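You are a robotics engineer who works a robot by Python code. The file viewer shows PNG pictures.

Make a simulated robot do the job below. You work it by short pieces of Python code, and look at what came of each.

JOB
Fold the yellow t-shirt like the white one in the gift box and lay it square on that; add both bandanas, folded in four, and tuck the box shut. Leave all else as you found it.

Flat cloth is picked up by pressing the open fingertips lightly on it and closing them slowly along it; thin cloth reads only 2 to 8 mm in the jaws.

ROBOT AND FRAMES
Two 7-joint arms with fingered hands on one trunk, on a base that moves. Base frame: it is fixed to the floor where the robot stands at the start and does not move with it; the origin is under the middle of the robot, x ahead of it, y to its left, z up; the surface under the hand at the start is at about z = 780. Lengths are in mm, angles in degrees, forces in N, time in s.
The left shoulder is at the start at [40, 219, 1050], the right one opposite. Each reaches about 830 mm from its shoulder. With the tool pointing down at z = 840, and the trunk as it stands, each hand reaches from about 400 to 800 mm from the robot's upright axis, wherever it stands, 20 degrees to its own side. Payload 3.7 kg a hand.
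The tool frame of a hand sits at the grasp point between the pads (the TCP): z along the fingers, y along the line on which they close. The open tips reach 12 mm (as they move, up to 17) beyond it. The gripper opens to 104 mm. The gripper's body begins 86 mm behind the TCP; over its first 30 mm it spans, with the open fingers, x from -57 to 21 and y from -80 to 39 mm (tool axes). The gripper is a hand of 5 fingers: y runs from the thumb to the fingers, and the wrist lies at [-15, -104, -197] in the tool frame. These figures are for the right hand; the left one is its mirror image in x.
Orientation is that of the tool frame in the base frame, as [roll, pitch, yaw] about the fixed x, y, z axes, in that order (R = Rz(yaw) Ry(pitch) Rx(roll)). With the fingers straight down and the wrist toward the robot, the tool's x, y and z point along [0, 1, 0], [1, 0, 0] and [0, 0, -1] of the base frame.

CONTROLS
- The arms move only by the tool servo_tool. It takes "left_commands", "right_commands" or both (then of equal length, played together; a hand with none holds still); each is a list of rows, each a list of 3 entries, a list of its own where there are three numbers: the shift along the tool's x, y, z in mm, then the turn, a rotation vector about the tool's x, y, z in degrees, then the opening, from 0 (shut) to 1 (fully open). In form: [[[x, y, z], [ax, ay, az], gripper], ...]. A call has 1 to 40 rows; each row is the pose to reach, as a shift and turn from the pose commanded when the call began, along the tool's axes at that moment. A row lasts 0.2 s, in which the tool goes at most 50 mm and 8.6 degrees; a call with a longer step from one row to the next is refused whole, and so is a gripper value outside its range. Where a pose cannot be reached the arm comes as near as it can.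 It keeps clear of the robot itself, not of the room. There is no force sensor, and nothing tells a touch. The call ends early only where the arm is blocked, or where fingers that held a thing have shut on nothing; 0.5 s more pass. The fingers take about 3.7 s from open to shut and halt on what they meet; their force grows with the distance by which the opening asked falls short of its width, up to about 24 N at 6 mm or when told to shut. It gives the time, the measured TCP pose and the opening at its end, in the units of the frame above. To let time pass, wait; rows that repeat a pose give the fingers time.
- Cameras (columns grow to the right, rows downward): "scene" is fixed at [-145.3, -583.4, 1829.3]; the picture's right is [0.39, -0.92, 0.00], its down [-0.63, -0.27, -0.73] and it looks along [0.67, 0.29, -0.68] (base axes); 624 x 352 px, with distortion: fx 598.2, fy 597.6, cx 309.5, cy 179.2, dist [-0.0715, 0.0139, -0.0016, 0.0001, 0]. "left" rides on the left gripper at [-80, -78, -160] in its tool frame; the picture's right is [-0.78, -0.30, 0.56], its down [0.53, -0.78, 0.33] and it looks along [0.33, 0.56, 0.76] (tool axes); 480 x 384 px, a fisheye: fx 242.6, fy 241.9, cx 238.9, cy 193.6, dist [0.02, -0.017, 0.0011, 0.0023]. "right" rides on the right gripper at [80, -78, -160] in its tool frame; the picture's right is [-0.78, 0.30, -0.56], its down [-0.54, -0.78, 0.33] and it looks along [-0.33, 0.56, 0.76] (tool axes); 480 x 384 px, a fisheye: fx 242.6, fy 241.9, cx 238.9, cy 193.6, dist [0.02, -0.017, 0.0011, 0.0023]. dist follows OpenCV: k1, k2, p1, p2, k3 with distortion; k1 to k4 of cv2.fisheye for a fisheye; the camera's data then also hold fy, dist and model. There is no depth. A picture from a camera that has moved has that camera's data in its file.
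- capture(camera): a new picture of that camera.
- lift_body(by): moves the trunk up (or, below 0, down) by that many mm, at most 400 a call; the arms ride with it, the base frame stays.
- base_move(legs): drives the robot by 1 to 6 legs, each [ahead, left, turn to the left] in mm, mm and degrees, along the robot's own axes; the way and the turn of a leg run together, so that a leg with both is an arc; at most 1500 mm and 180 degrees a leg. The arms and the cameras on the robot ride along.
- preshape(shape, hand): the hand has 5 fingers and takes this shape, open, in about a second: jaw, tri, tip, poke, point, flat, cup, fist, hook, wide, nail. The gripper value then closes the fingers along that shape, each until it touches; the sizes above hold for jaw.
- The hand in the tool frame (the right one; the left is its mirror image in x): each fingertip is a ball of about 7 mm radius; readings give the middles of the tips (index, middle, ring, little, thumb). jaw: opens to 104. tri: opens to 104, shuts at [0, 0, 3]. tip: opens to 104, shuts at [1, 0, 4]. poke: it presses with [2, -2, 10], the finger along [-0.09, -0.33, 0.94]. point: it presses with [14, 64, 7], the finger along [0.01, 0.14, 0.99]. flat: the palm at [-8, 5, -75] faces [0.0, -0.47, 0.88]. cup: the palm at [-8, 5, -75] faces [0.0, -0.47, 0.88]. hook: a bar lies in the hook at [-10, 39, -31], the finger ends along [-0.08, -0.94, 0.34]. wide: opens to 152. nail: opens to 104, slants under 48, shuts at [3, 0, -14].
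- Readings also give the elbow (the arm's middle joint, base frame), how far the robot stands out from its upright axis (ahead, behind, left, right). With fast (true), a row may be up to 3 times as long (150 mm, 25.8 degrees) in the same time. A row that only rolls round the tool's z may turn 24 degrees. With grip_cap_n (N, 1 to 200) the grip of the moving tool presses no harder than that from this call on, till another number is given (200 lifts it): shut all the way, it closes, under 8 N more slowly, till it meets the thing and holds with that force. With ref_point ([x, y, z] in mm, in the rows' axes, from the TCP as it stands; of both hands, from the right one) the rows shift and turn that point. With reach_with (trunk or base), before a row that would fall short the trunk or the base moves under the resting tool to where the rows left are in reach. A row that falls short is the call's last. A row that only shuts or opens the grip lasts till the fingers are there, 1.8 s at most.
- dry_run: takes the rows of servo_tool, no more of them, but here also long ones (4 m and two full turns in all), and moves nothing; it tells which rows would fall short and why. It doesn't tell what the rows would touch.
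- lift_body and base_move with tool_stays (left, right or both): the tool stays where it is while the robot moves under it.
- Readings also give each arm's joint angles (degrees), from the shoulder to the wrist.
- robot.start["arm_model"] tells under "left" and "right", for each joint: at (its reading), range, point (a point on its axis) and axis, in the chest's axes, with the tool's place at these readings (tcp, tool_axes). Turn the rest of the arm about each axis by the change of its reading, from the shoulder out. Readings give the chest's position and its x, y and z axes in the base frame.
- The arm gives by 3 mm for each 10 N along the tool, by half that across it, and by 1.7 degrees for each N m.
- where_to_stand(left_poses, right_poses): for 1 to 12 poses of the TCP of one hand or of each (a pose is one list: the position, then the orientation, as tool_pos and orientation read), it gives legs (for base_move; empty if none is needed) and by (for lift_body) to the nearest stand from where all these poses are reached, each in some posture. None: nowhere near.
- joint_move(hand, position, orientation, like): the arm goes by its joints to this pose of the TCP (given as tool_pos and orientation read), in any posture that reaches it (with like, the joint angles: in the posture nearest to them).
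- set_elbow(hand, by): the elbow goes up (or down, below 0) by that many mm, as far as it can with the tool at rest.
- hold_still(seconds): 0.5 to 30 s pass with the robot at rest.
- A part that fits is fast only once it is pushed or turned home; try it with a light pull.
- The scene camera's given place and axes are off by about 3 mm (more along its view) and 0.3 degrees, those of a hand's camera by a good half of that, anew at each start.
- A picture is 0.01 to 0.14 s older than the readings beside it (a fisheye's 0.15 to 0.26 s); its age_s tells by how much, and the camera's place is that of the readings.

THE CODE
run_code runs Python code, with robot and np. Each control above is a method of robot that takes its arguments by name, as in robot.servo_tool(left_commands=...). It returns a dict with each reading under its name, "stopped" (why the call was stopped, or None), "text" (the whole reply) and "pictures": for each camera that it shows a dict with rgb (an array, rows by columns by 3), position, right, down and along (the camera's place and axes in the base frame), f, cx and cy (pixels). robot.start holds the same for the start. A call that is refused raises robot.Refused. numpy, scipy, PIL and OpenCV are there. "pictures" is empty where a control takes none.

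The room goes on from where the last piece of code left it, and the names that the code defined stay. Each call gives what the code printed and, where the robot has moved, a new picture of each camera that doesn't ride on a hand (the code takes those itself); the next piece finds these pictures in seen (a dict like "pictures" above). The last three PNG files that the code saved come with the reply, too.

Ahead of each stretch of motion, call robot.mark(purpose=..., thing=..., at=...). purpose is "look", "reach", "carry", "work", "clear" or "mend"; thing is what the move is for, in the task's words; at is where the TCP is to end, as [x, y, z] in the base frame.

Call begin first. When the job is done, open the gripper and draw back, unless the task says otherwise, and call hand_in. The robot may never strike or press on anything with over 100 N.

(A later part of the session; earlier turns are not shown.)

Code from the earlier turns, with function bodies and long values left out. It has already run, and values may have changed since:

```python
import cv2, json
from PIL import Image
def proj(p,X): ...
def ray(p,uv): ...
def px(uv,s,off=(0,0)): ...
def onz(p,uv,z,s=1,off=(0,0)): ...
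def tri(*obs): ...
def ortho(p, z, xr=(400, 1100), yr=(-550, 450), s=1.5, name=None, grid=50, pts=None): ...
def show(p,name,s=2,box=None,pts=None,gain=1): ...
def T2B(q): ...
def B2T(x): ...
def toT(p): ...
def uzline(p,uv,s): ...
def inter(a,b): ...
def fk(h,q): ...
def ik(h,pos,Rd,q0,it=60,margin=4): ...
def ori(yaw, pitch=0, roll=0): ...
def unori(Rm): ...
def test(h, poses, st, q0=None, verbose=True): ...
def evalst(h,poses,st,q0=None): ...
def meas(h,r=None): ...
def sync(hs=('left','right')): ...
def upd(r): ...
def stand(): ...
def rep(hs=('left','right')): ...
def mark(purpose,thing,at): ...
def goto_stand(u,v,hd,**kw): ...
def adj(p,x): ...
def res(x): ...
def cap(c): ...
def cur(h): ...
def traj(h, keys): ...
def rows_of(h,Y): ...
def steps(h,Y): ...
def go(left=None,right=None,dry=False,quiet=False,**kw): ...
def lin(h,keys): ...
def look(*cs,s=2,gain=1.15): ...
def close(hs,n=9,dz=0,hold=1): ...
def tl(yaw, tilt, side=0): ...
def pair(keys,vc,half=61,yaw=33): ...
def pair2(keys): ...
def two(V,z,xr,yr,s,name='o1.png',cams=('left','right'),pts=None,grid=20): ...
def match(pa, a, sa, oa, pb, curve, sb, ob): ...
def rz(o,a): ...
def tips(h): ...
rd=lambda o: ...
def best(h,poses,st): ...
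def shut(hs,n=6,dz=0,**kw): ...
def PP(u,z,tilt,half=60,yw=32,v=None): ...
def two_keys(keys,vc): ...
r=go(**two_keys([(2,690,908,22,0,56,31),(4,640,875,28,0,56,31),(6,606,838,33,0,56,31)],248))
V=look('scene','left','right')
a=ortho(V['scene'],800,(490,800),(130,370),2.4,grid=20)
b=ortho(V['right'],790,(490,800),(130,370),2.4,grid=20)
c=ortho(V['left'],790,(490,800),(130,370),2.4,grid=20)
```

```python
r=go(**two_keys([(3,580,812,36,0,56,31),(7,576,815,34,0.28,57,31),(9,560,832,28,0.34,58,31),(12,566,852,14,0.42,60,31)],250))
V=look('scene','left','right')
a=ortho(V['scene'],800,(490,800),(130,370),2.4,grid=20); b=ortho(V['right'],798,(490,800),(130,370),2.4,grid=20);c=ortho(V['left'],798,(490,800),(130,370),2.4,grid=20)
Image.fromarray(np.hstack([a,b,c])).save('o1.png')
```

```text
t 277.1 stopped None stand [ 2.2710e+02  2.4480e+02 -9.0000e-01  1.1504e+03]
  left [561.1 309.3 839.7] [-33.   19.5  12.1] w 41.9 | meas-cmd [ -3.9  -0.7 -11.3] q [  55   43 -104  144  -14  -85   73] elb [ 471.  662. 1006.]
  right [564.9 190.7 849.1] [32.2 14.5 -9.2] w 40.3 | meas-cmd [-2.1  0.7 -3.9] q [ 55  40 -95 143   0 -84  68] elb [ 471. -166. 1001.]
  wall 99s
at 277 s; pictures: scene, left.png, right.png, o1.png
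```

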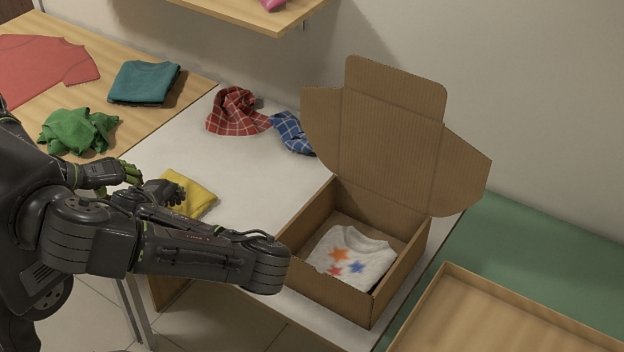

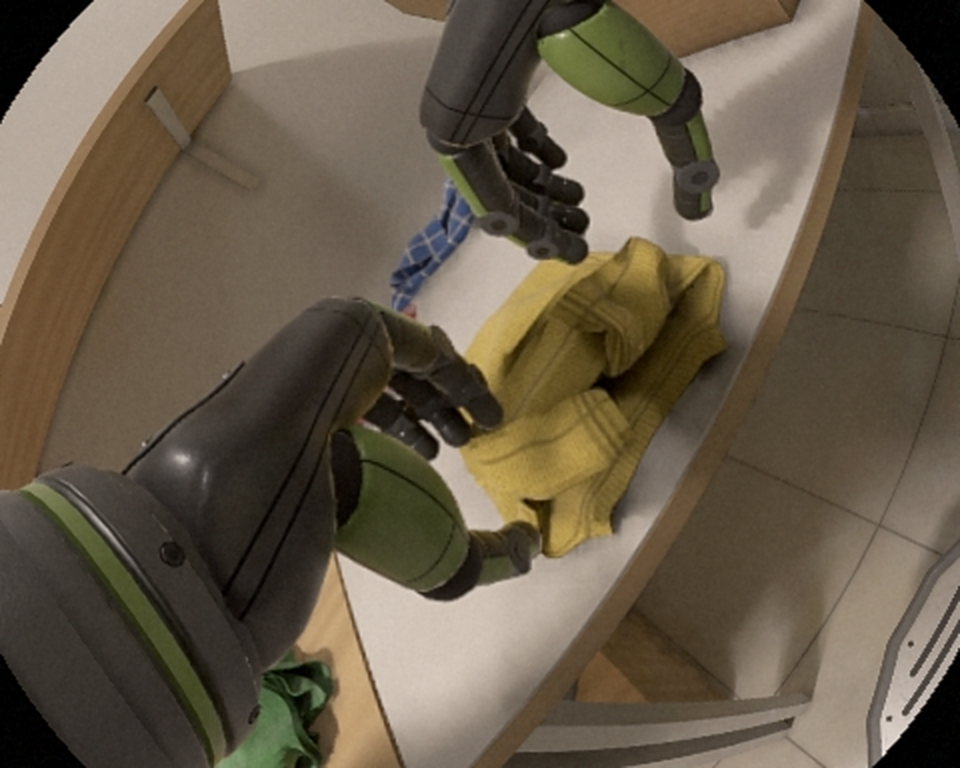

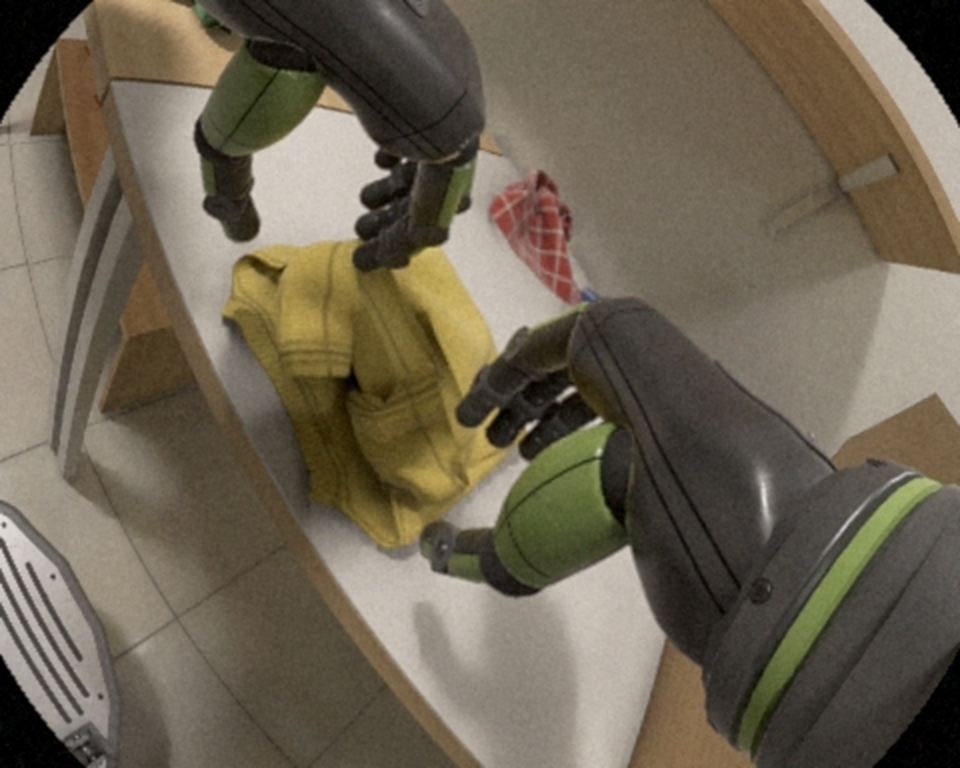

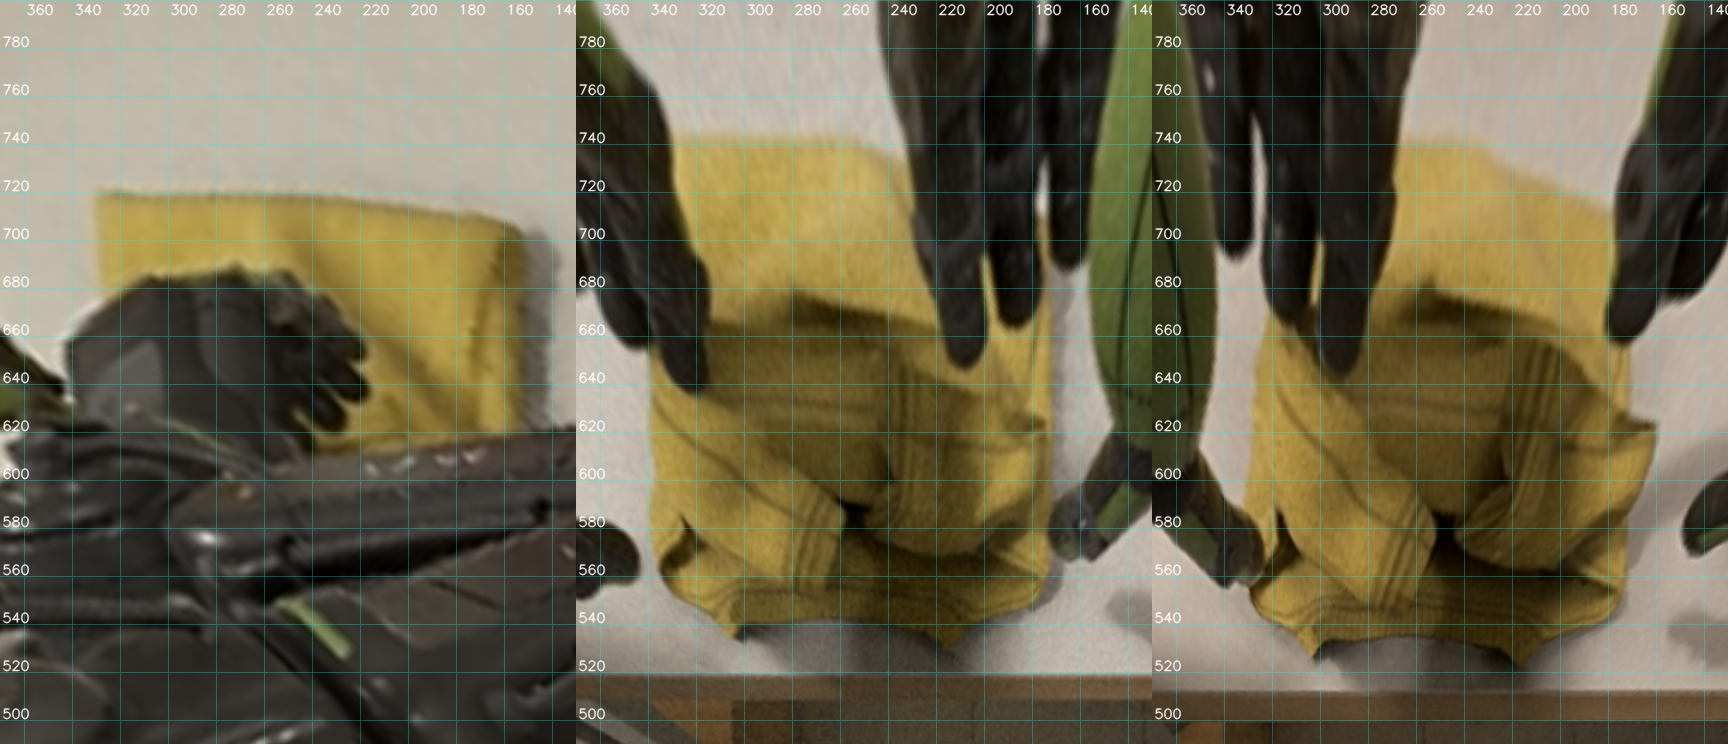

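```python
sync()
L,Rr=V['left'],V['right']
show(L,'a.png',7,(215,105,385,290),gain=1.3); show(Rr,'b.png',7,(100,105,270,290),gain=1.3)
# dense stereo by plane sweep
def sweep(A,B,ur,vr,zs,s=1.0,win=9):
    best=None
    for z in zs:
        a=ortho(A,z,ur,vr,s,grid=0).astype(np.float32).mean(2); b=ortho(B,z,ur,vr,s,grid=0).astype(np.float32).mean(2)
        bl=lambda x:cv2.GaussianBlur(x,(0,0),win/2.)
        a=a-bl(a);b=b-bl(b)
        c=bl(a*b)/np.sqrt((bl(a*a)+1)*(bl(b*b)+1))
        if best is None: best=c.copy();Z=np.full(c.shape,float(z))
        m=c>best; best[m]=c[m];Z[m]=z
    return Z,best
Z,c=sweep(L,Rr,(520,700),(160,340),np.arange(780,850,1.5),1.5,12)
np.set_printoptions(linewidth=200)
print('v',np.arange(340,160,-10))
for i in range(0,Z.shape[0],15): print(int(700-i/1.5),' '.join('%3d'%(Z[i,j]-780) if c[i,j]>.5 else '  .' for j in range(0,Z.shape[1],15)))
```

```text
v [340 330 320 310 300 290 280 270 260 250 240 230 220 210 200 190 180 170]
700   .   .  52   .   .   .   .   4   .   .   .   .   .  21   .  54  42   .
690  40   .  54   .   .   .   .  39   .   .   .   .   .   .   .  52  49  49
680  28   .   .   .   .   .   .  36   .   .   .   .  36   .   .   .   .   .
670  30   .  69   .   .   .   .   .  16   .  25   .   4   .   .   .  24   .
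660  31   .   .   .   .   .   .   .  21  30  30  28   .   .   .   .  27   .
650   3   .   .   .   .   .   .   .  24  30  30  30   .   .   .   .   .   .
640  21   .   .   .  43   .   .   .  37  34  33  33   .  60  55  19   .  57
630   0   .   .   .  45   .   .  22  22  21   .   .   .   .  51  49   .   .
620   1   .   .   .   .  69   .  24  22  22   .   .   .   .   .   .  25   .
610  21   .   .  67  48   .   .   .  24   .   .   .   .   .   .   .   .   .
600   .   7  66   .   .   .   .  27   .   .   .   .  49  46   .   .  66  31
590   .   7  48  58  46   .   .  30  46   .   .   .   .   .   .   .   .   .
580   .   .  40  46  40  39  22   .   .   .   9   6   1   .   .   .  39  49
570   .   .  43  36   .   .   .   .   .   .  57   9  46   .   6   6   6   .
560   .   .  46  37   .  22   .  28   .   .   .   .  42   .  51  37   .   .
550  15   0  52   .   .   .  40   .  40   .   .   .   0   .  43   .   .   .
540  19  52  54   .   .   .   .  43  42   .   .   .   0   0   .   .   .   .
530  36   .  57  58   .   .   .   .   .   .   .   .   .  60   .   .   .   .
at 277 s; pictures: a.png, b.png
```

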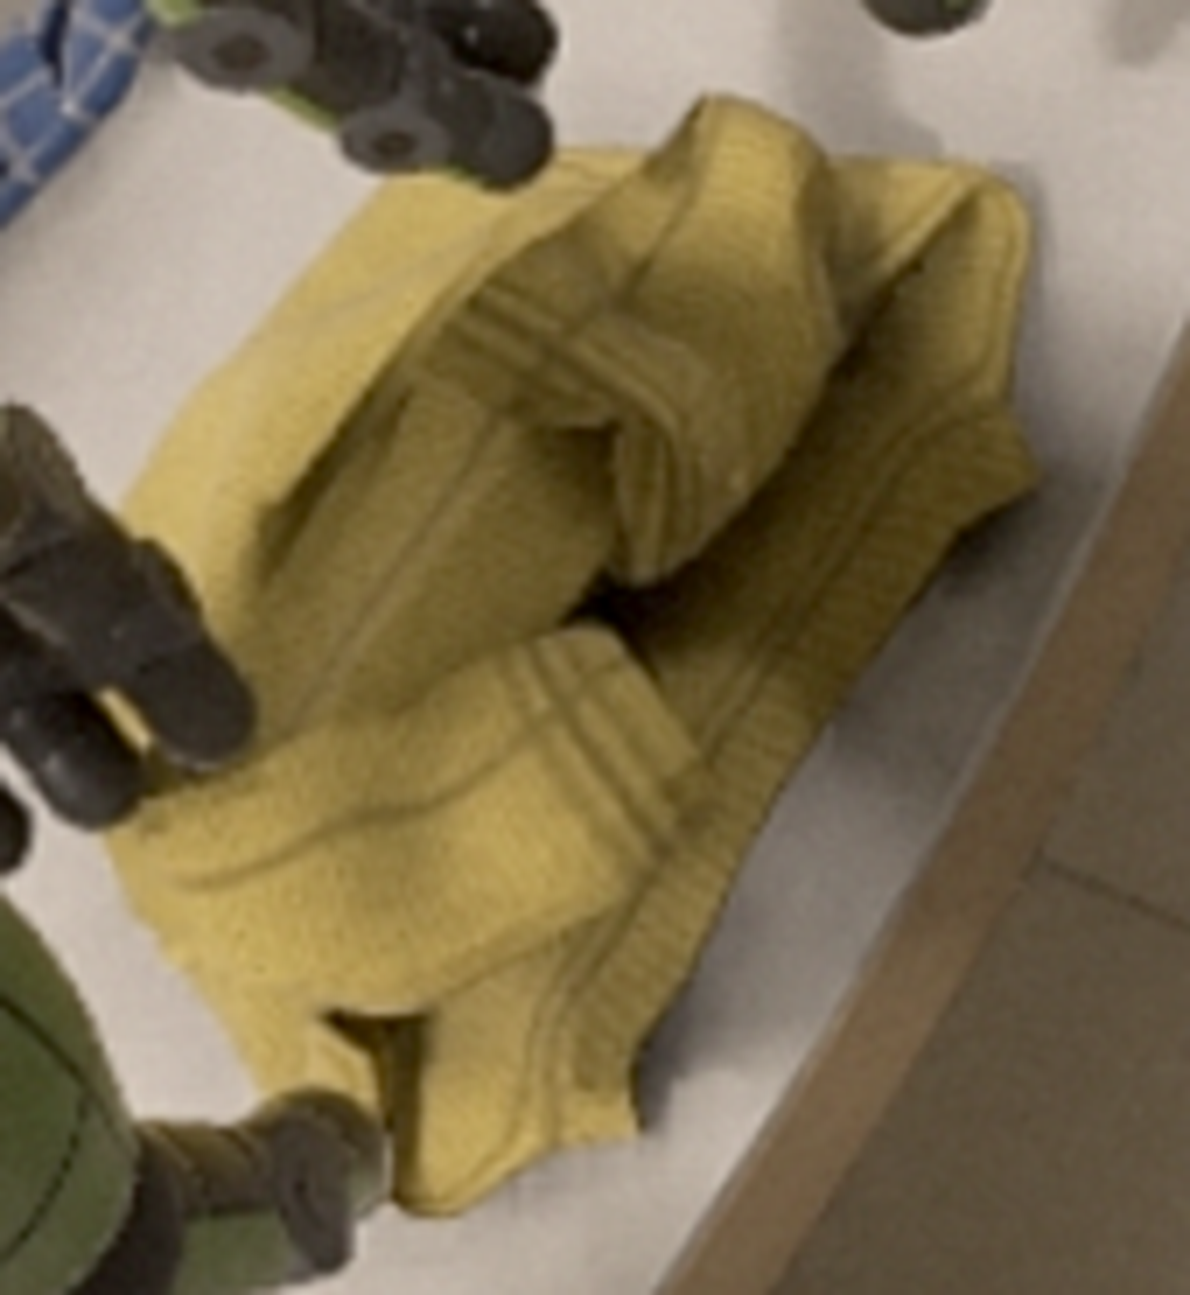

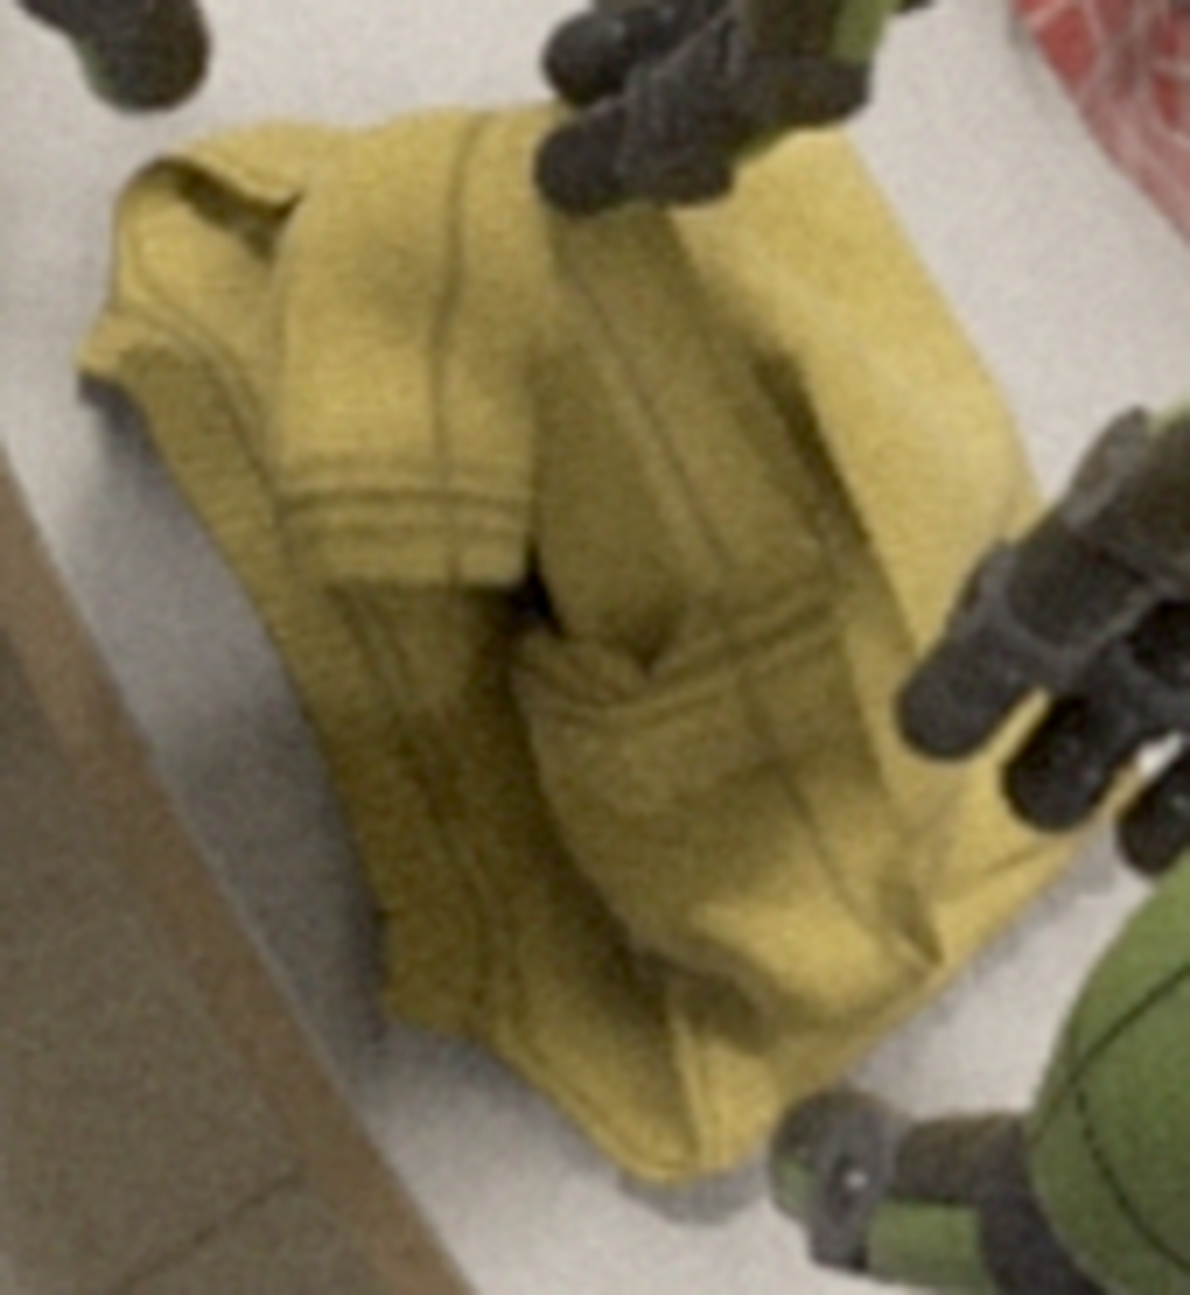

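```python
mark('work','yellow t-shirt',[578,304,806])
r=go(**two_keys([(3,625,858,8,0.5,56,29),(5,656,832,0,0.55,55,28),(7,658,806,0,0.55,55,28)],250))
V=look('left','right')
```

```text
t 278.8 stopped None stand [ 2.2700e+02  2.4480e+02 -9.0000e-01  1.1504e+03]
  left [657.3 304.5 804.5] [-28.5  -0.1   0.3] w 56.1 | meas-cmd [ 0.3 -0.5 -0.5] q [ 67  40 -93 118  33 -63  62] elb [ 507.  649. 1049.]
  right [658.9 195.4 807. ] [28.1  0.   0.2] w 56.4 | meas-cmd [-0.1  0.4  0. ] q [ 62  37 -86 116  33 -66  58] elb [ 498. -152. 1025.]
  wall 10s
at 279 s; pictures: scene, left.png, right.png
```

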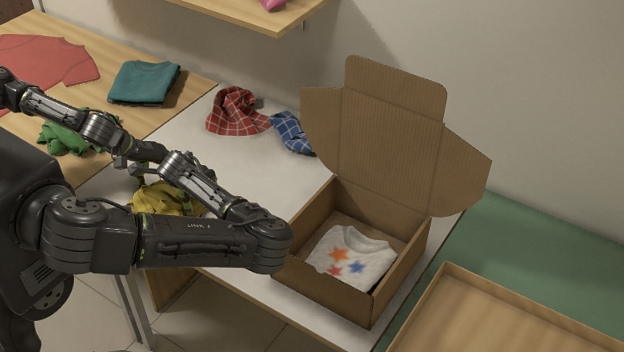

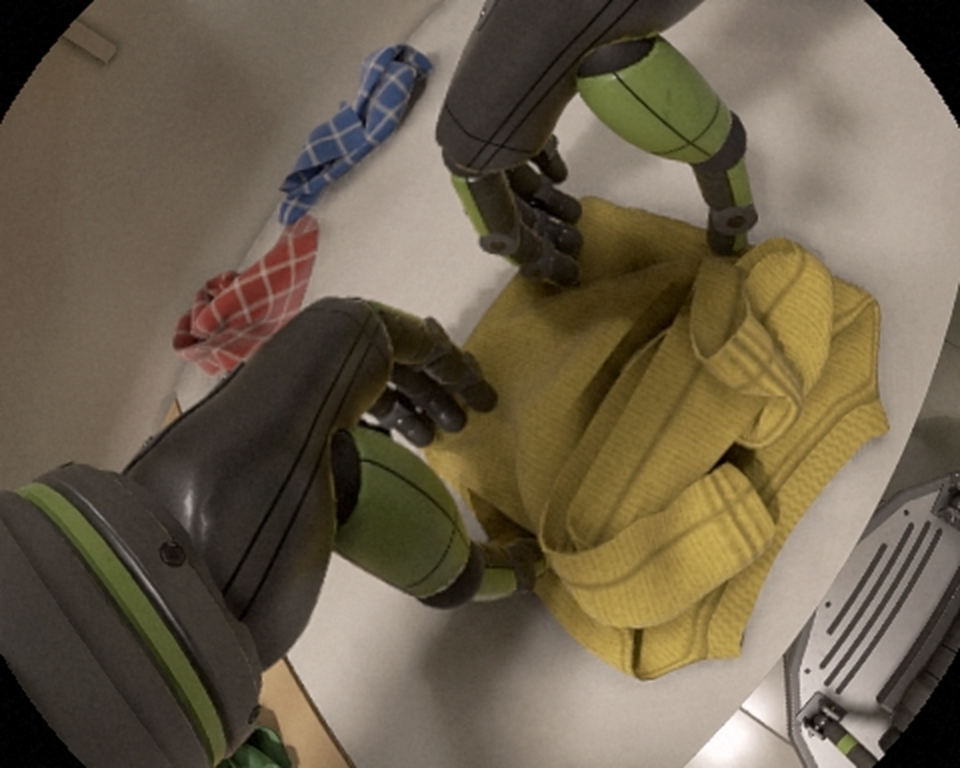

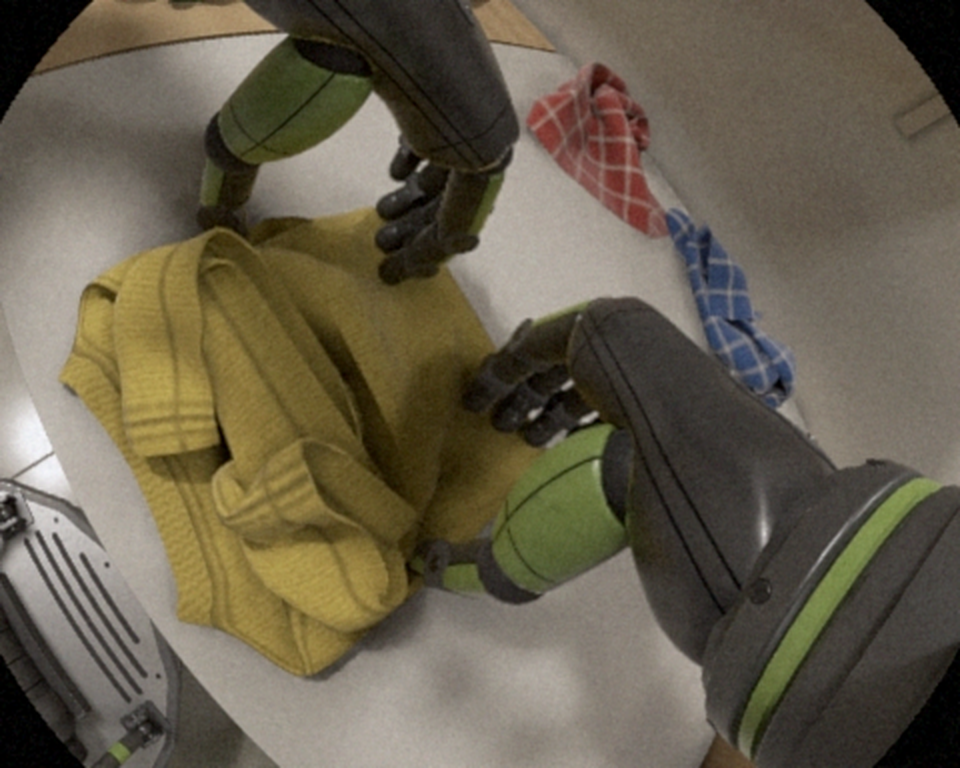

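```python
L,Rr=V['left'],V['right']
oL=(250,100);oR=(50,95)
show(L,'a.png',7,(250,100,450,345),gain=1.3); show(Rr,'b.png',7,(50,95,250,340),gain=1.3)
```

```text
at 279 s; pictures: a.png, b.png
```

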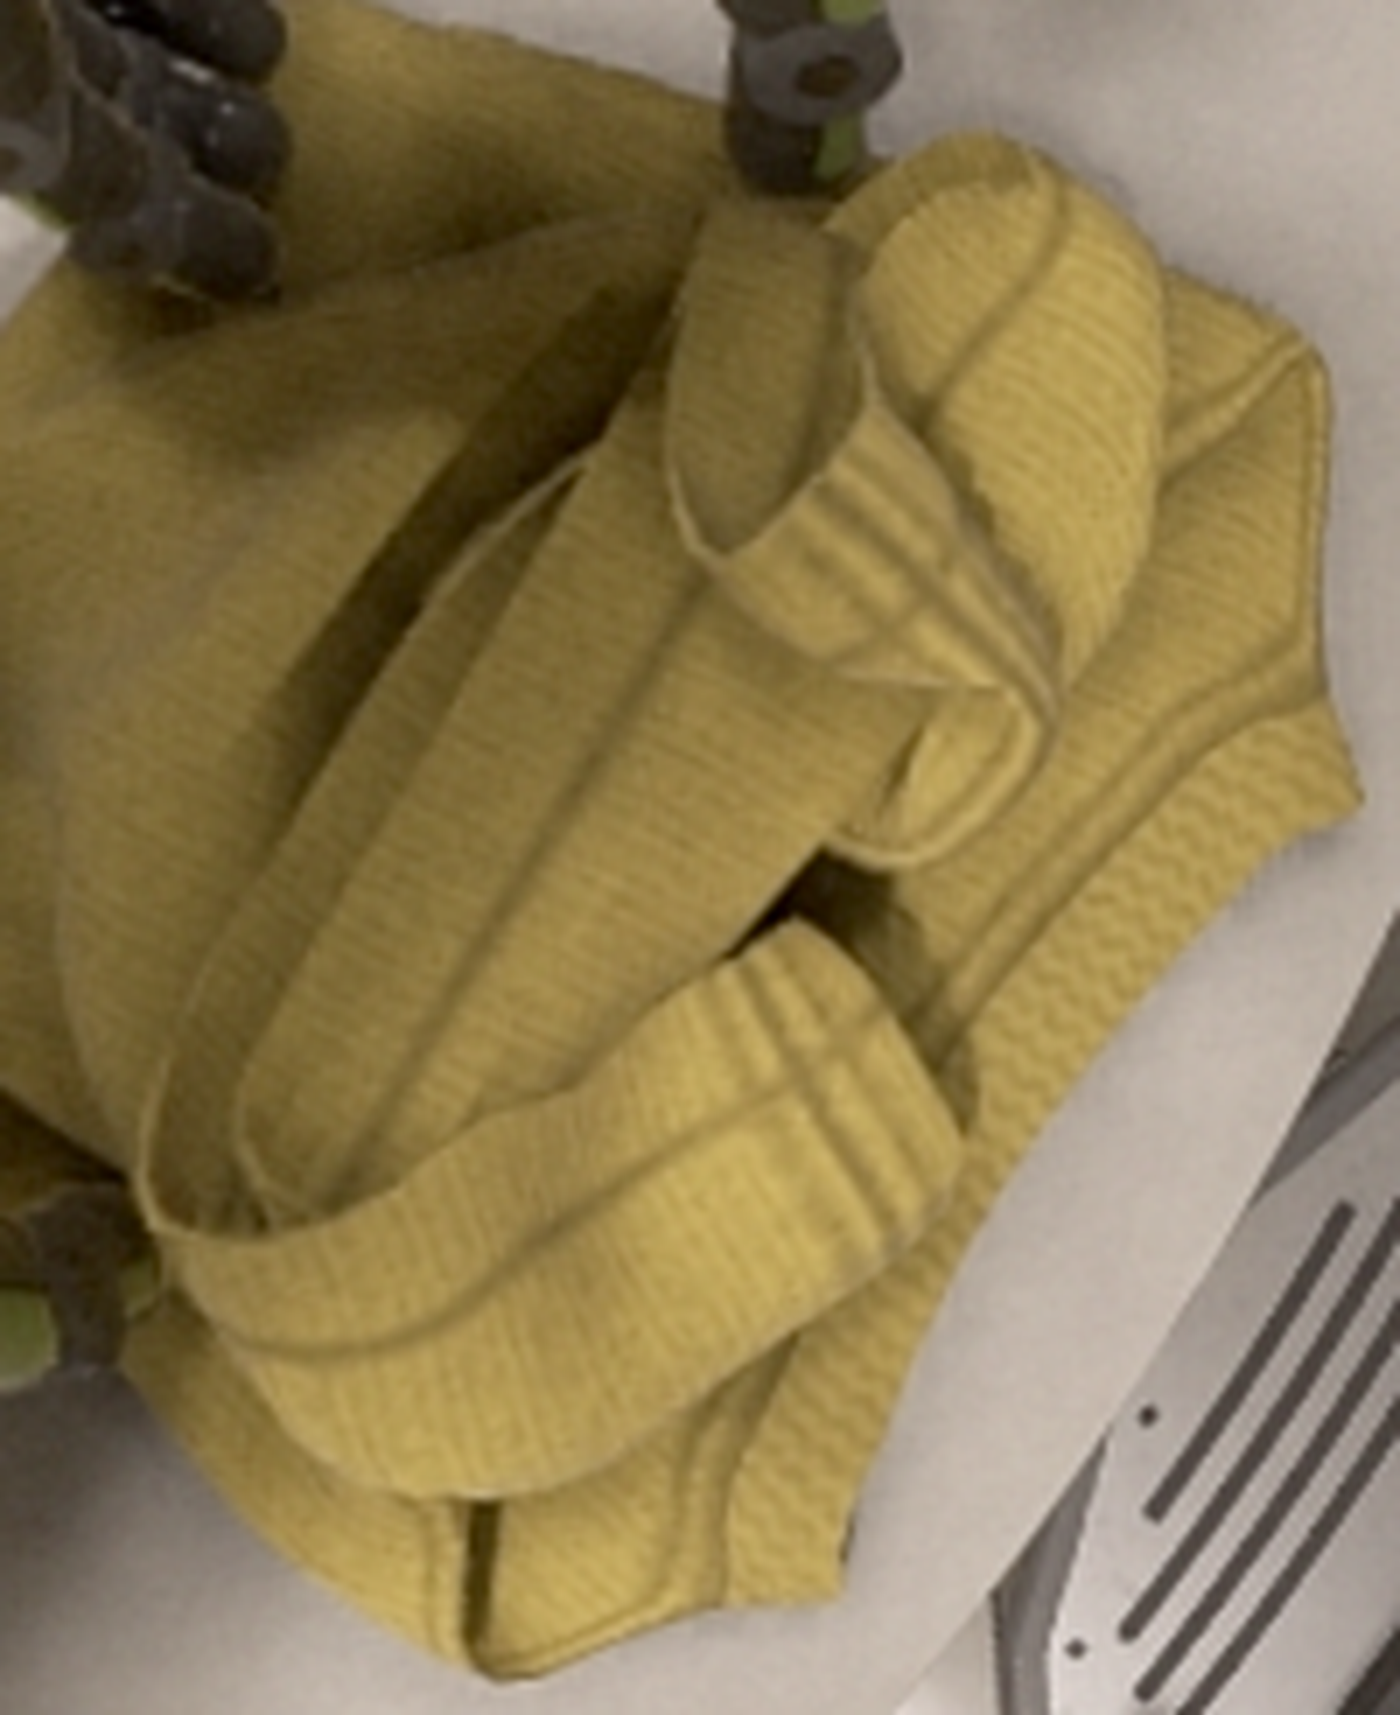

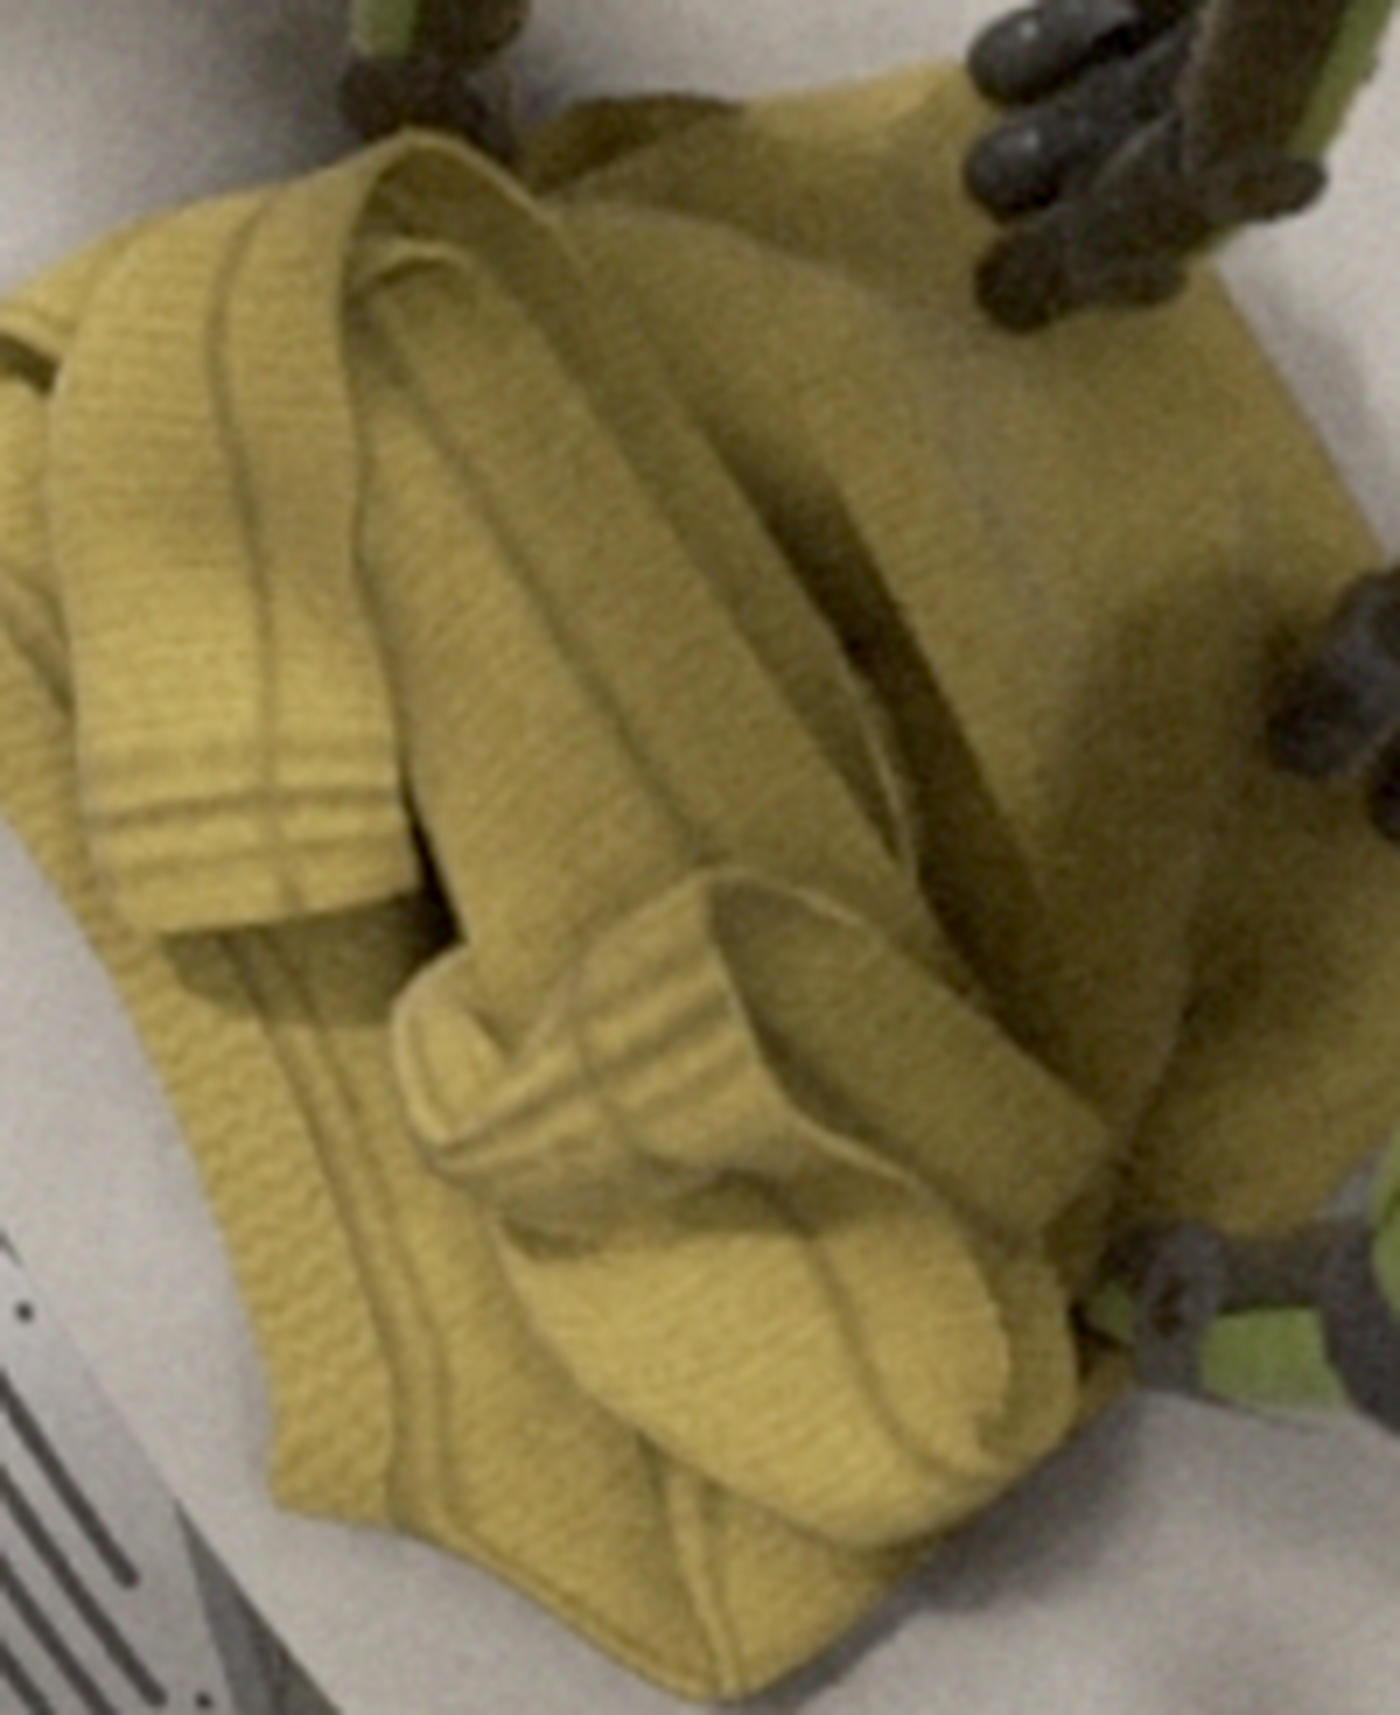

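```python
V=look('scene','left','right')
rep()
print(stand())
```

```text
t 278.8 stopped None stand [ 2.2700e+02  2.4480e+02 -9.0000e-01  1.1504e+03]
  left [657.3 304.5 804.5] [-28.5  -0.1   0.3] w 56.1 | meas-cmd [ 0.3 -0.5 -0.5] q [ 67  40 -93 118  33 -63  62] elb [ 507.  649. 1049.]
  right [658.9 195.4 807. ] [28.1  0.   0.2] w 56.4 | meas-cmd [-0.1  0.4  0. ] q [ 62  37 -86 116  33 -66  58] elb [ 498. -152. 1025.]
(np.float64(226.99612401504203), np.float64(244.76537680429325), -0.9000000000000004, 1150.4)
at 284 s; pictures: scene_z.png, left.png, right.png
```

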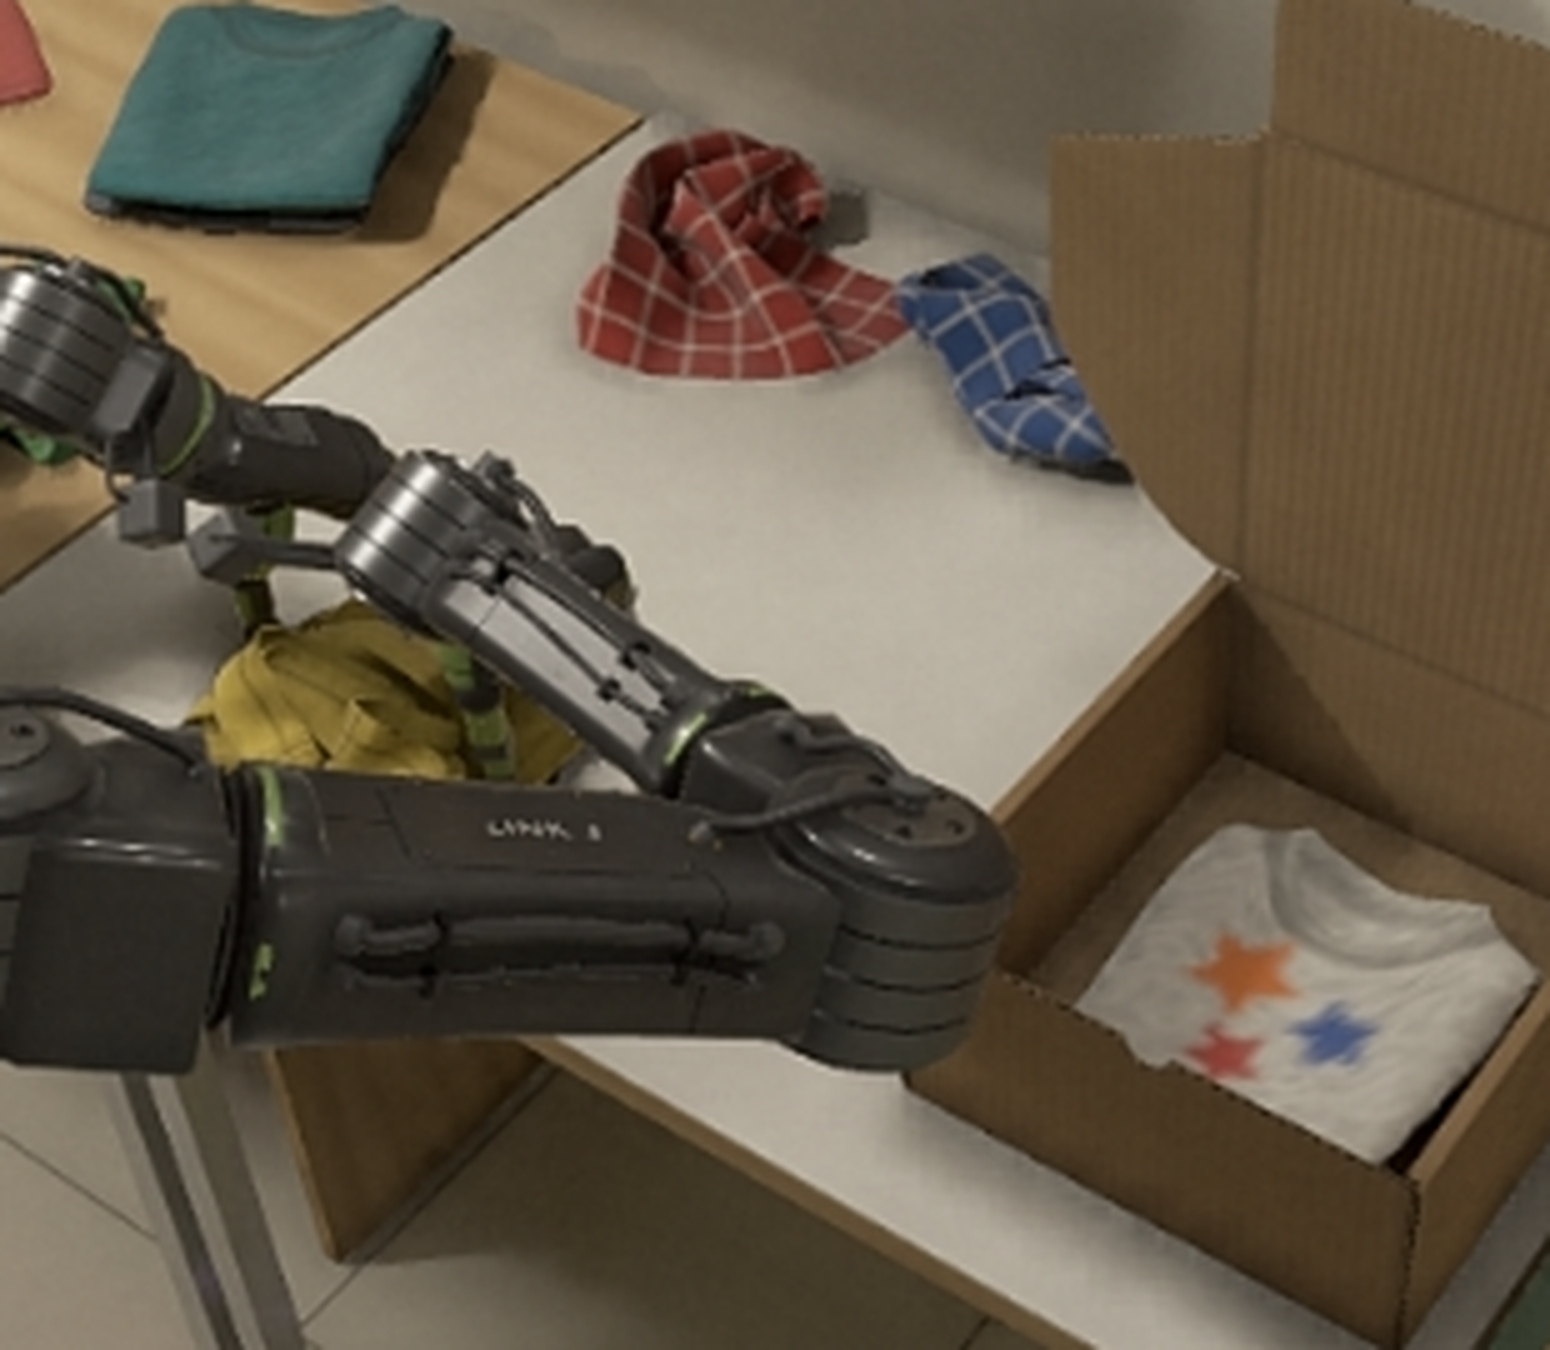

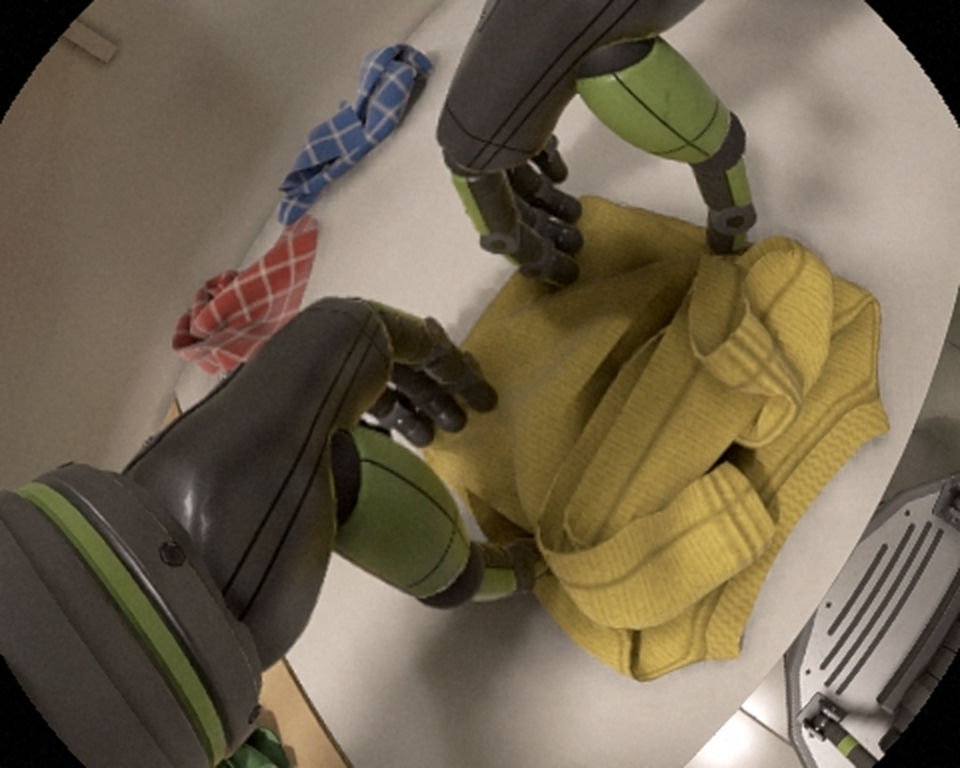

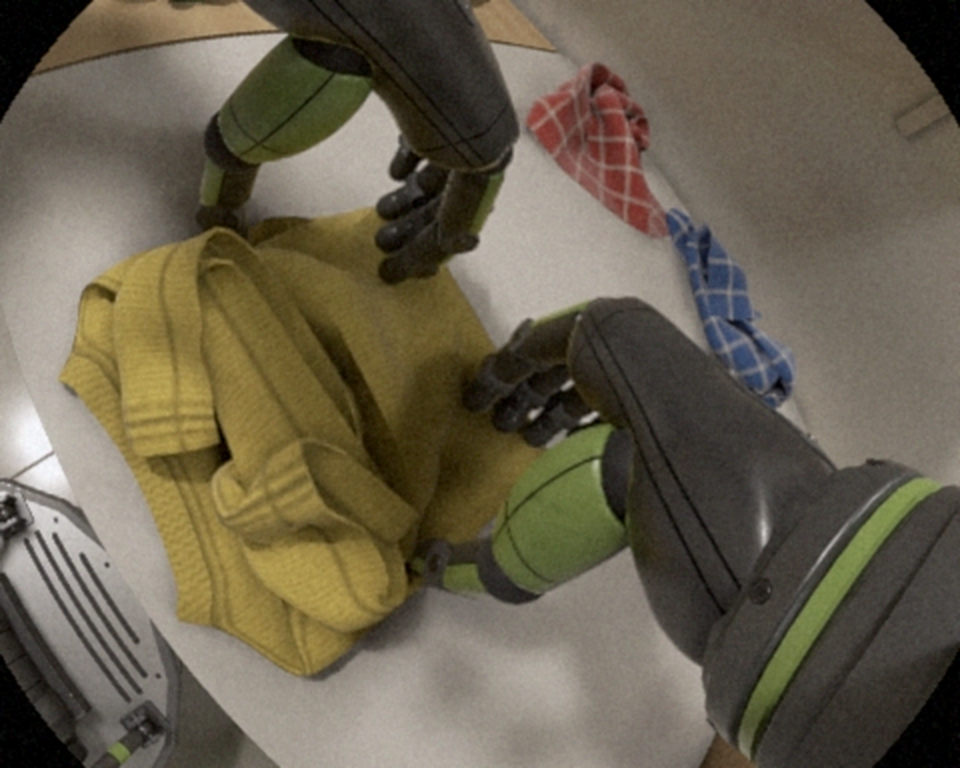

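```python
show(V['left'],'a.png',7,(250,100,450,345),gain=1.3)
show(V['right'],'b.png',7,(20,95,250,345),gain=1.3)
two(V,810,(500,760),(130,370),3.2,grid=20)
```

```text
at 284 s; pictures: a.png, b.png, o1.png
```

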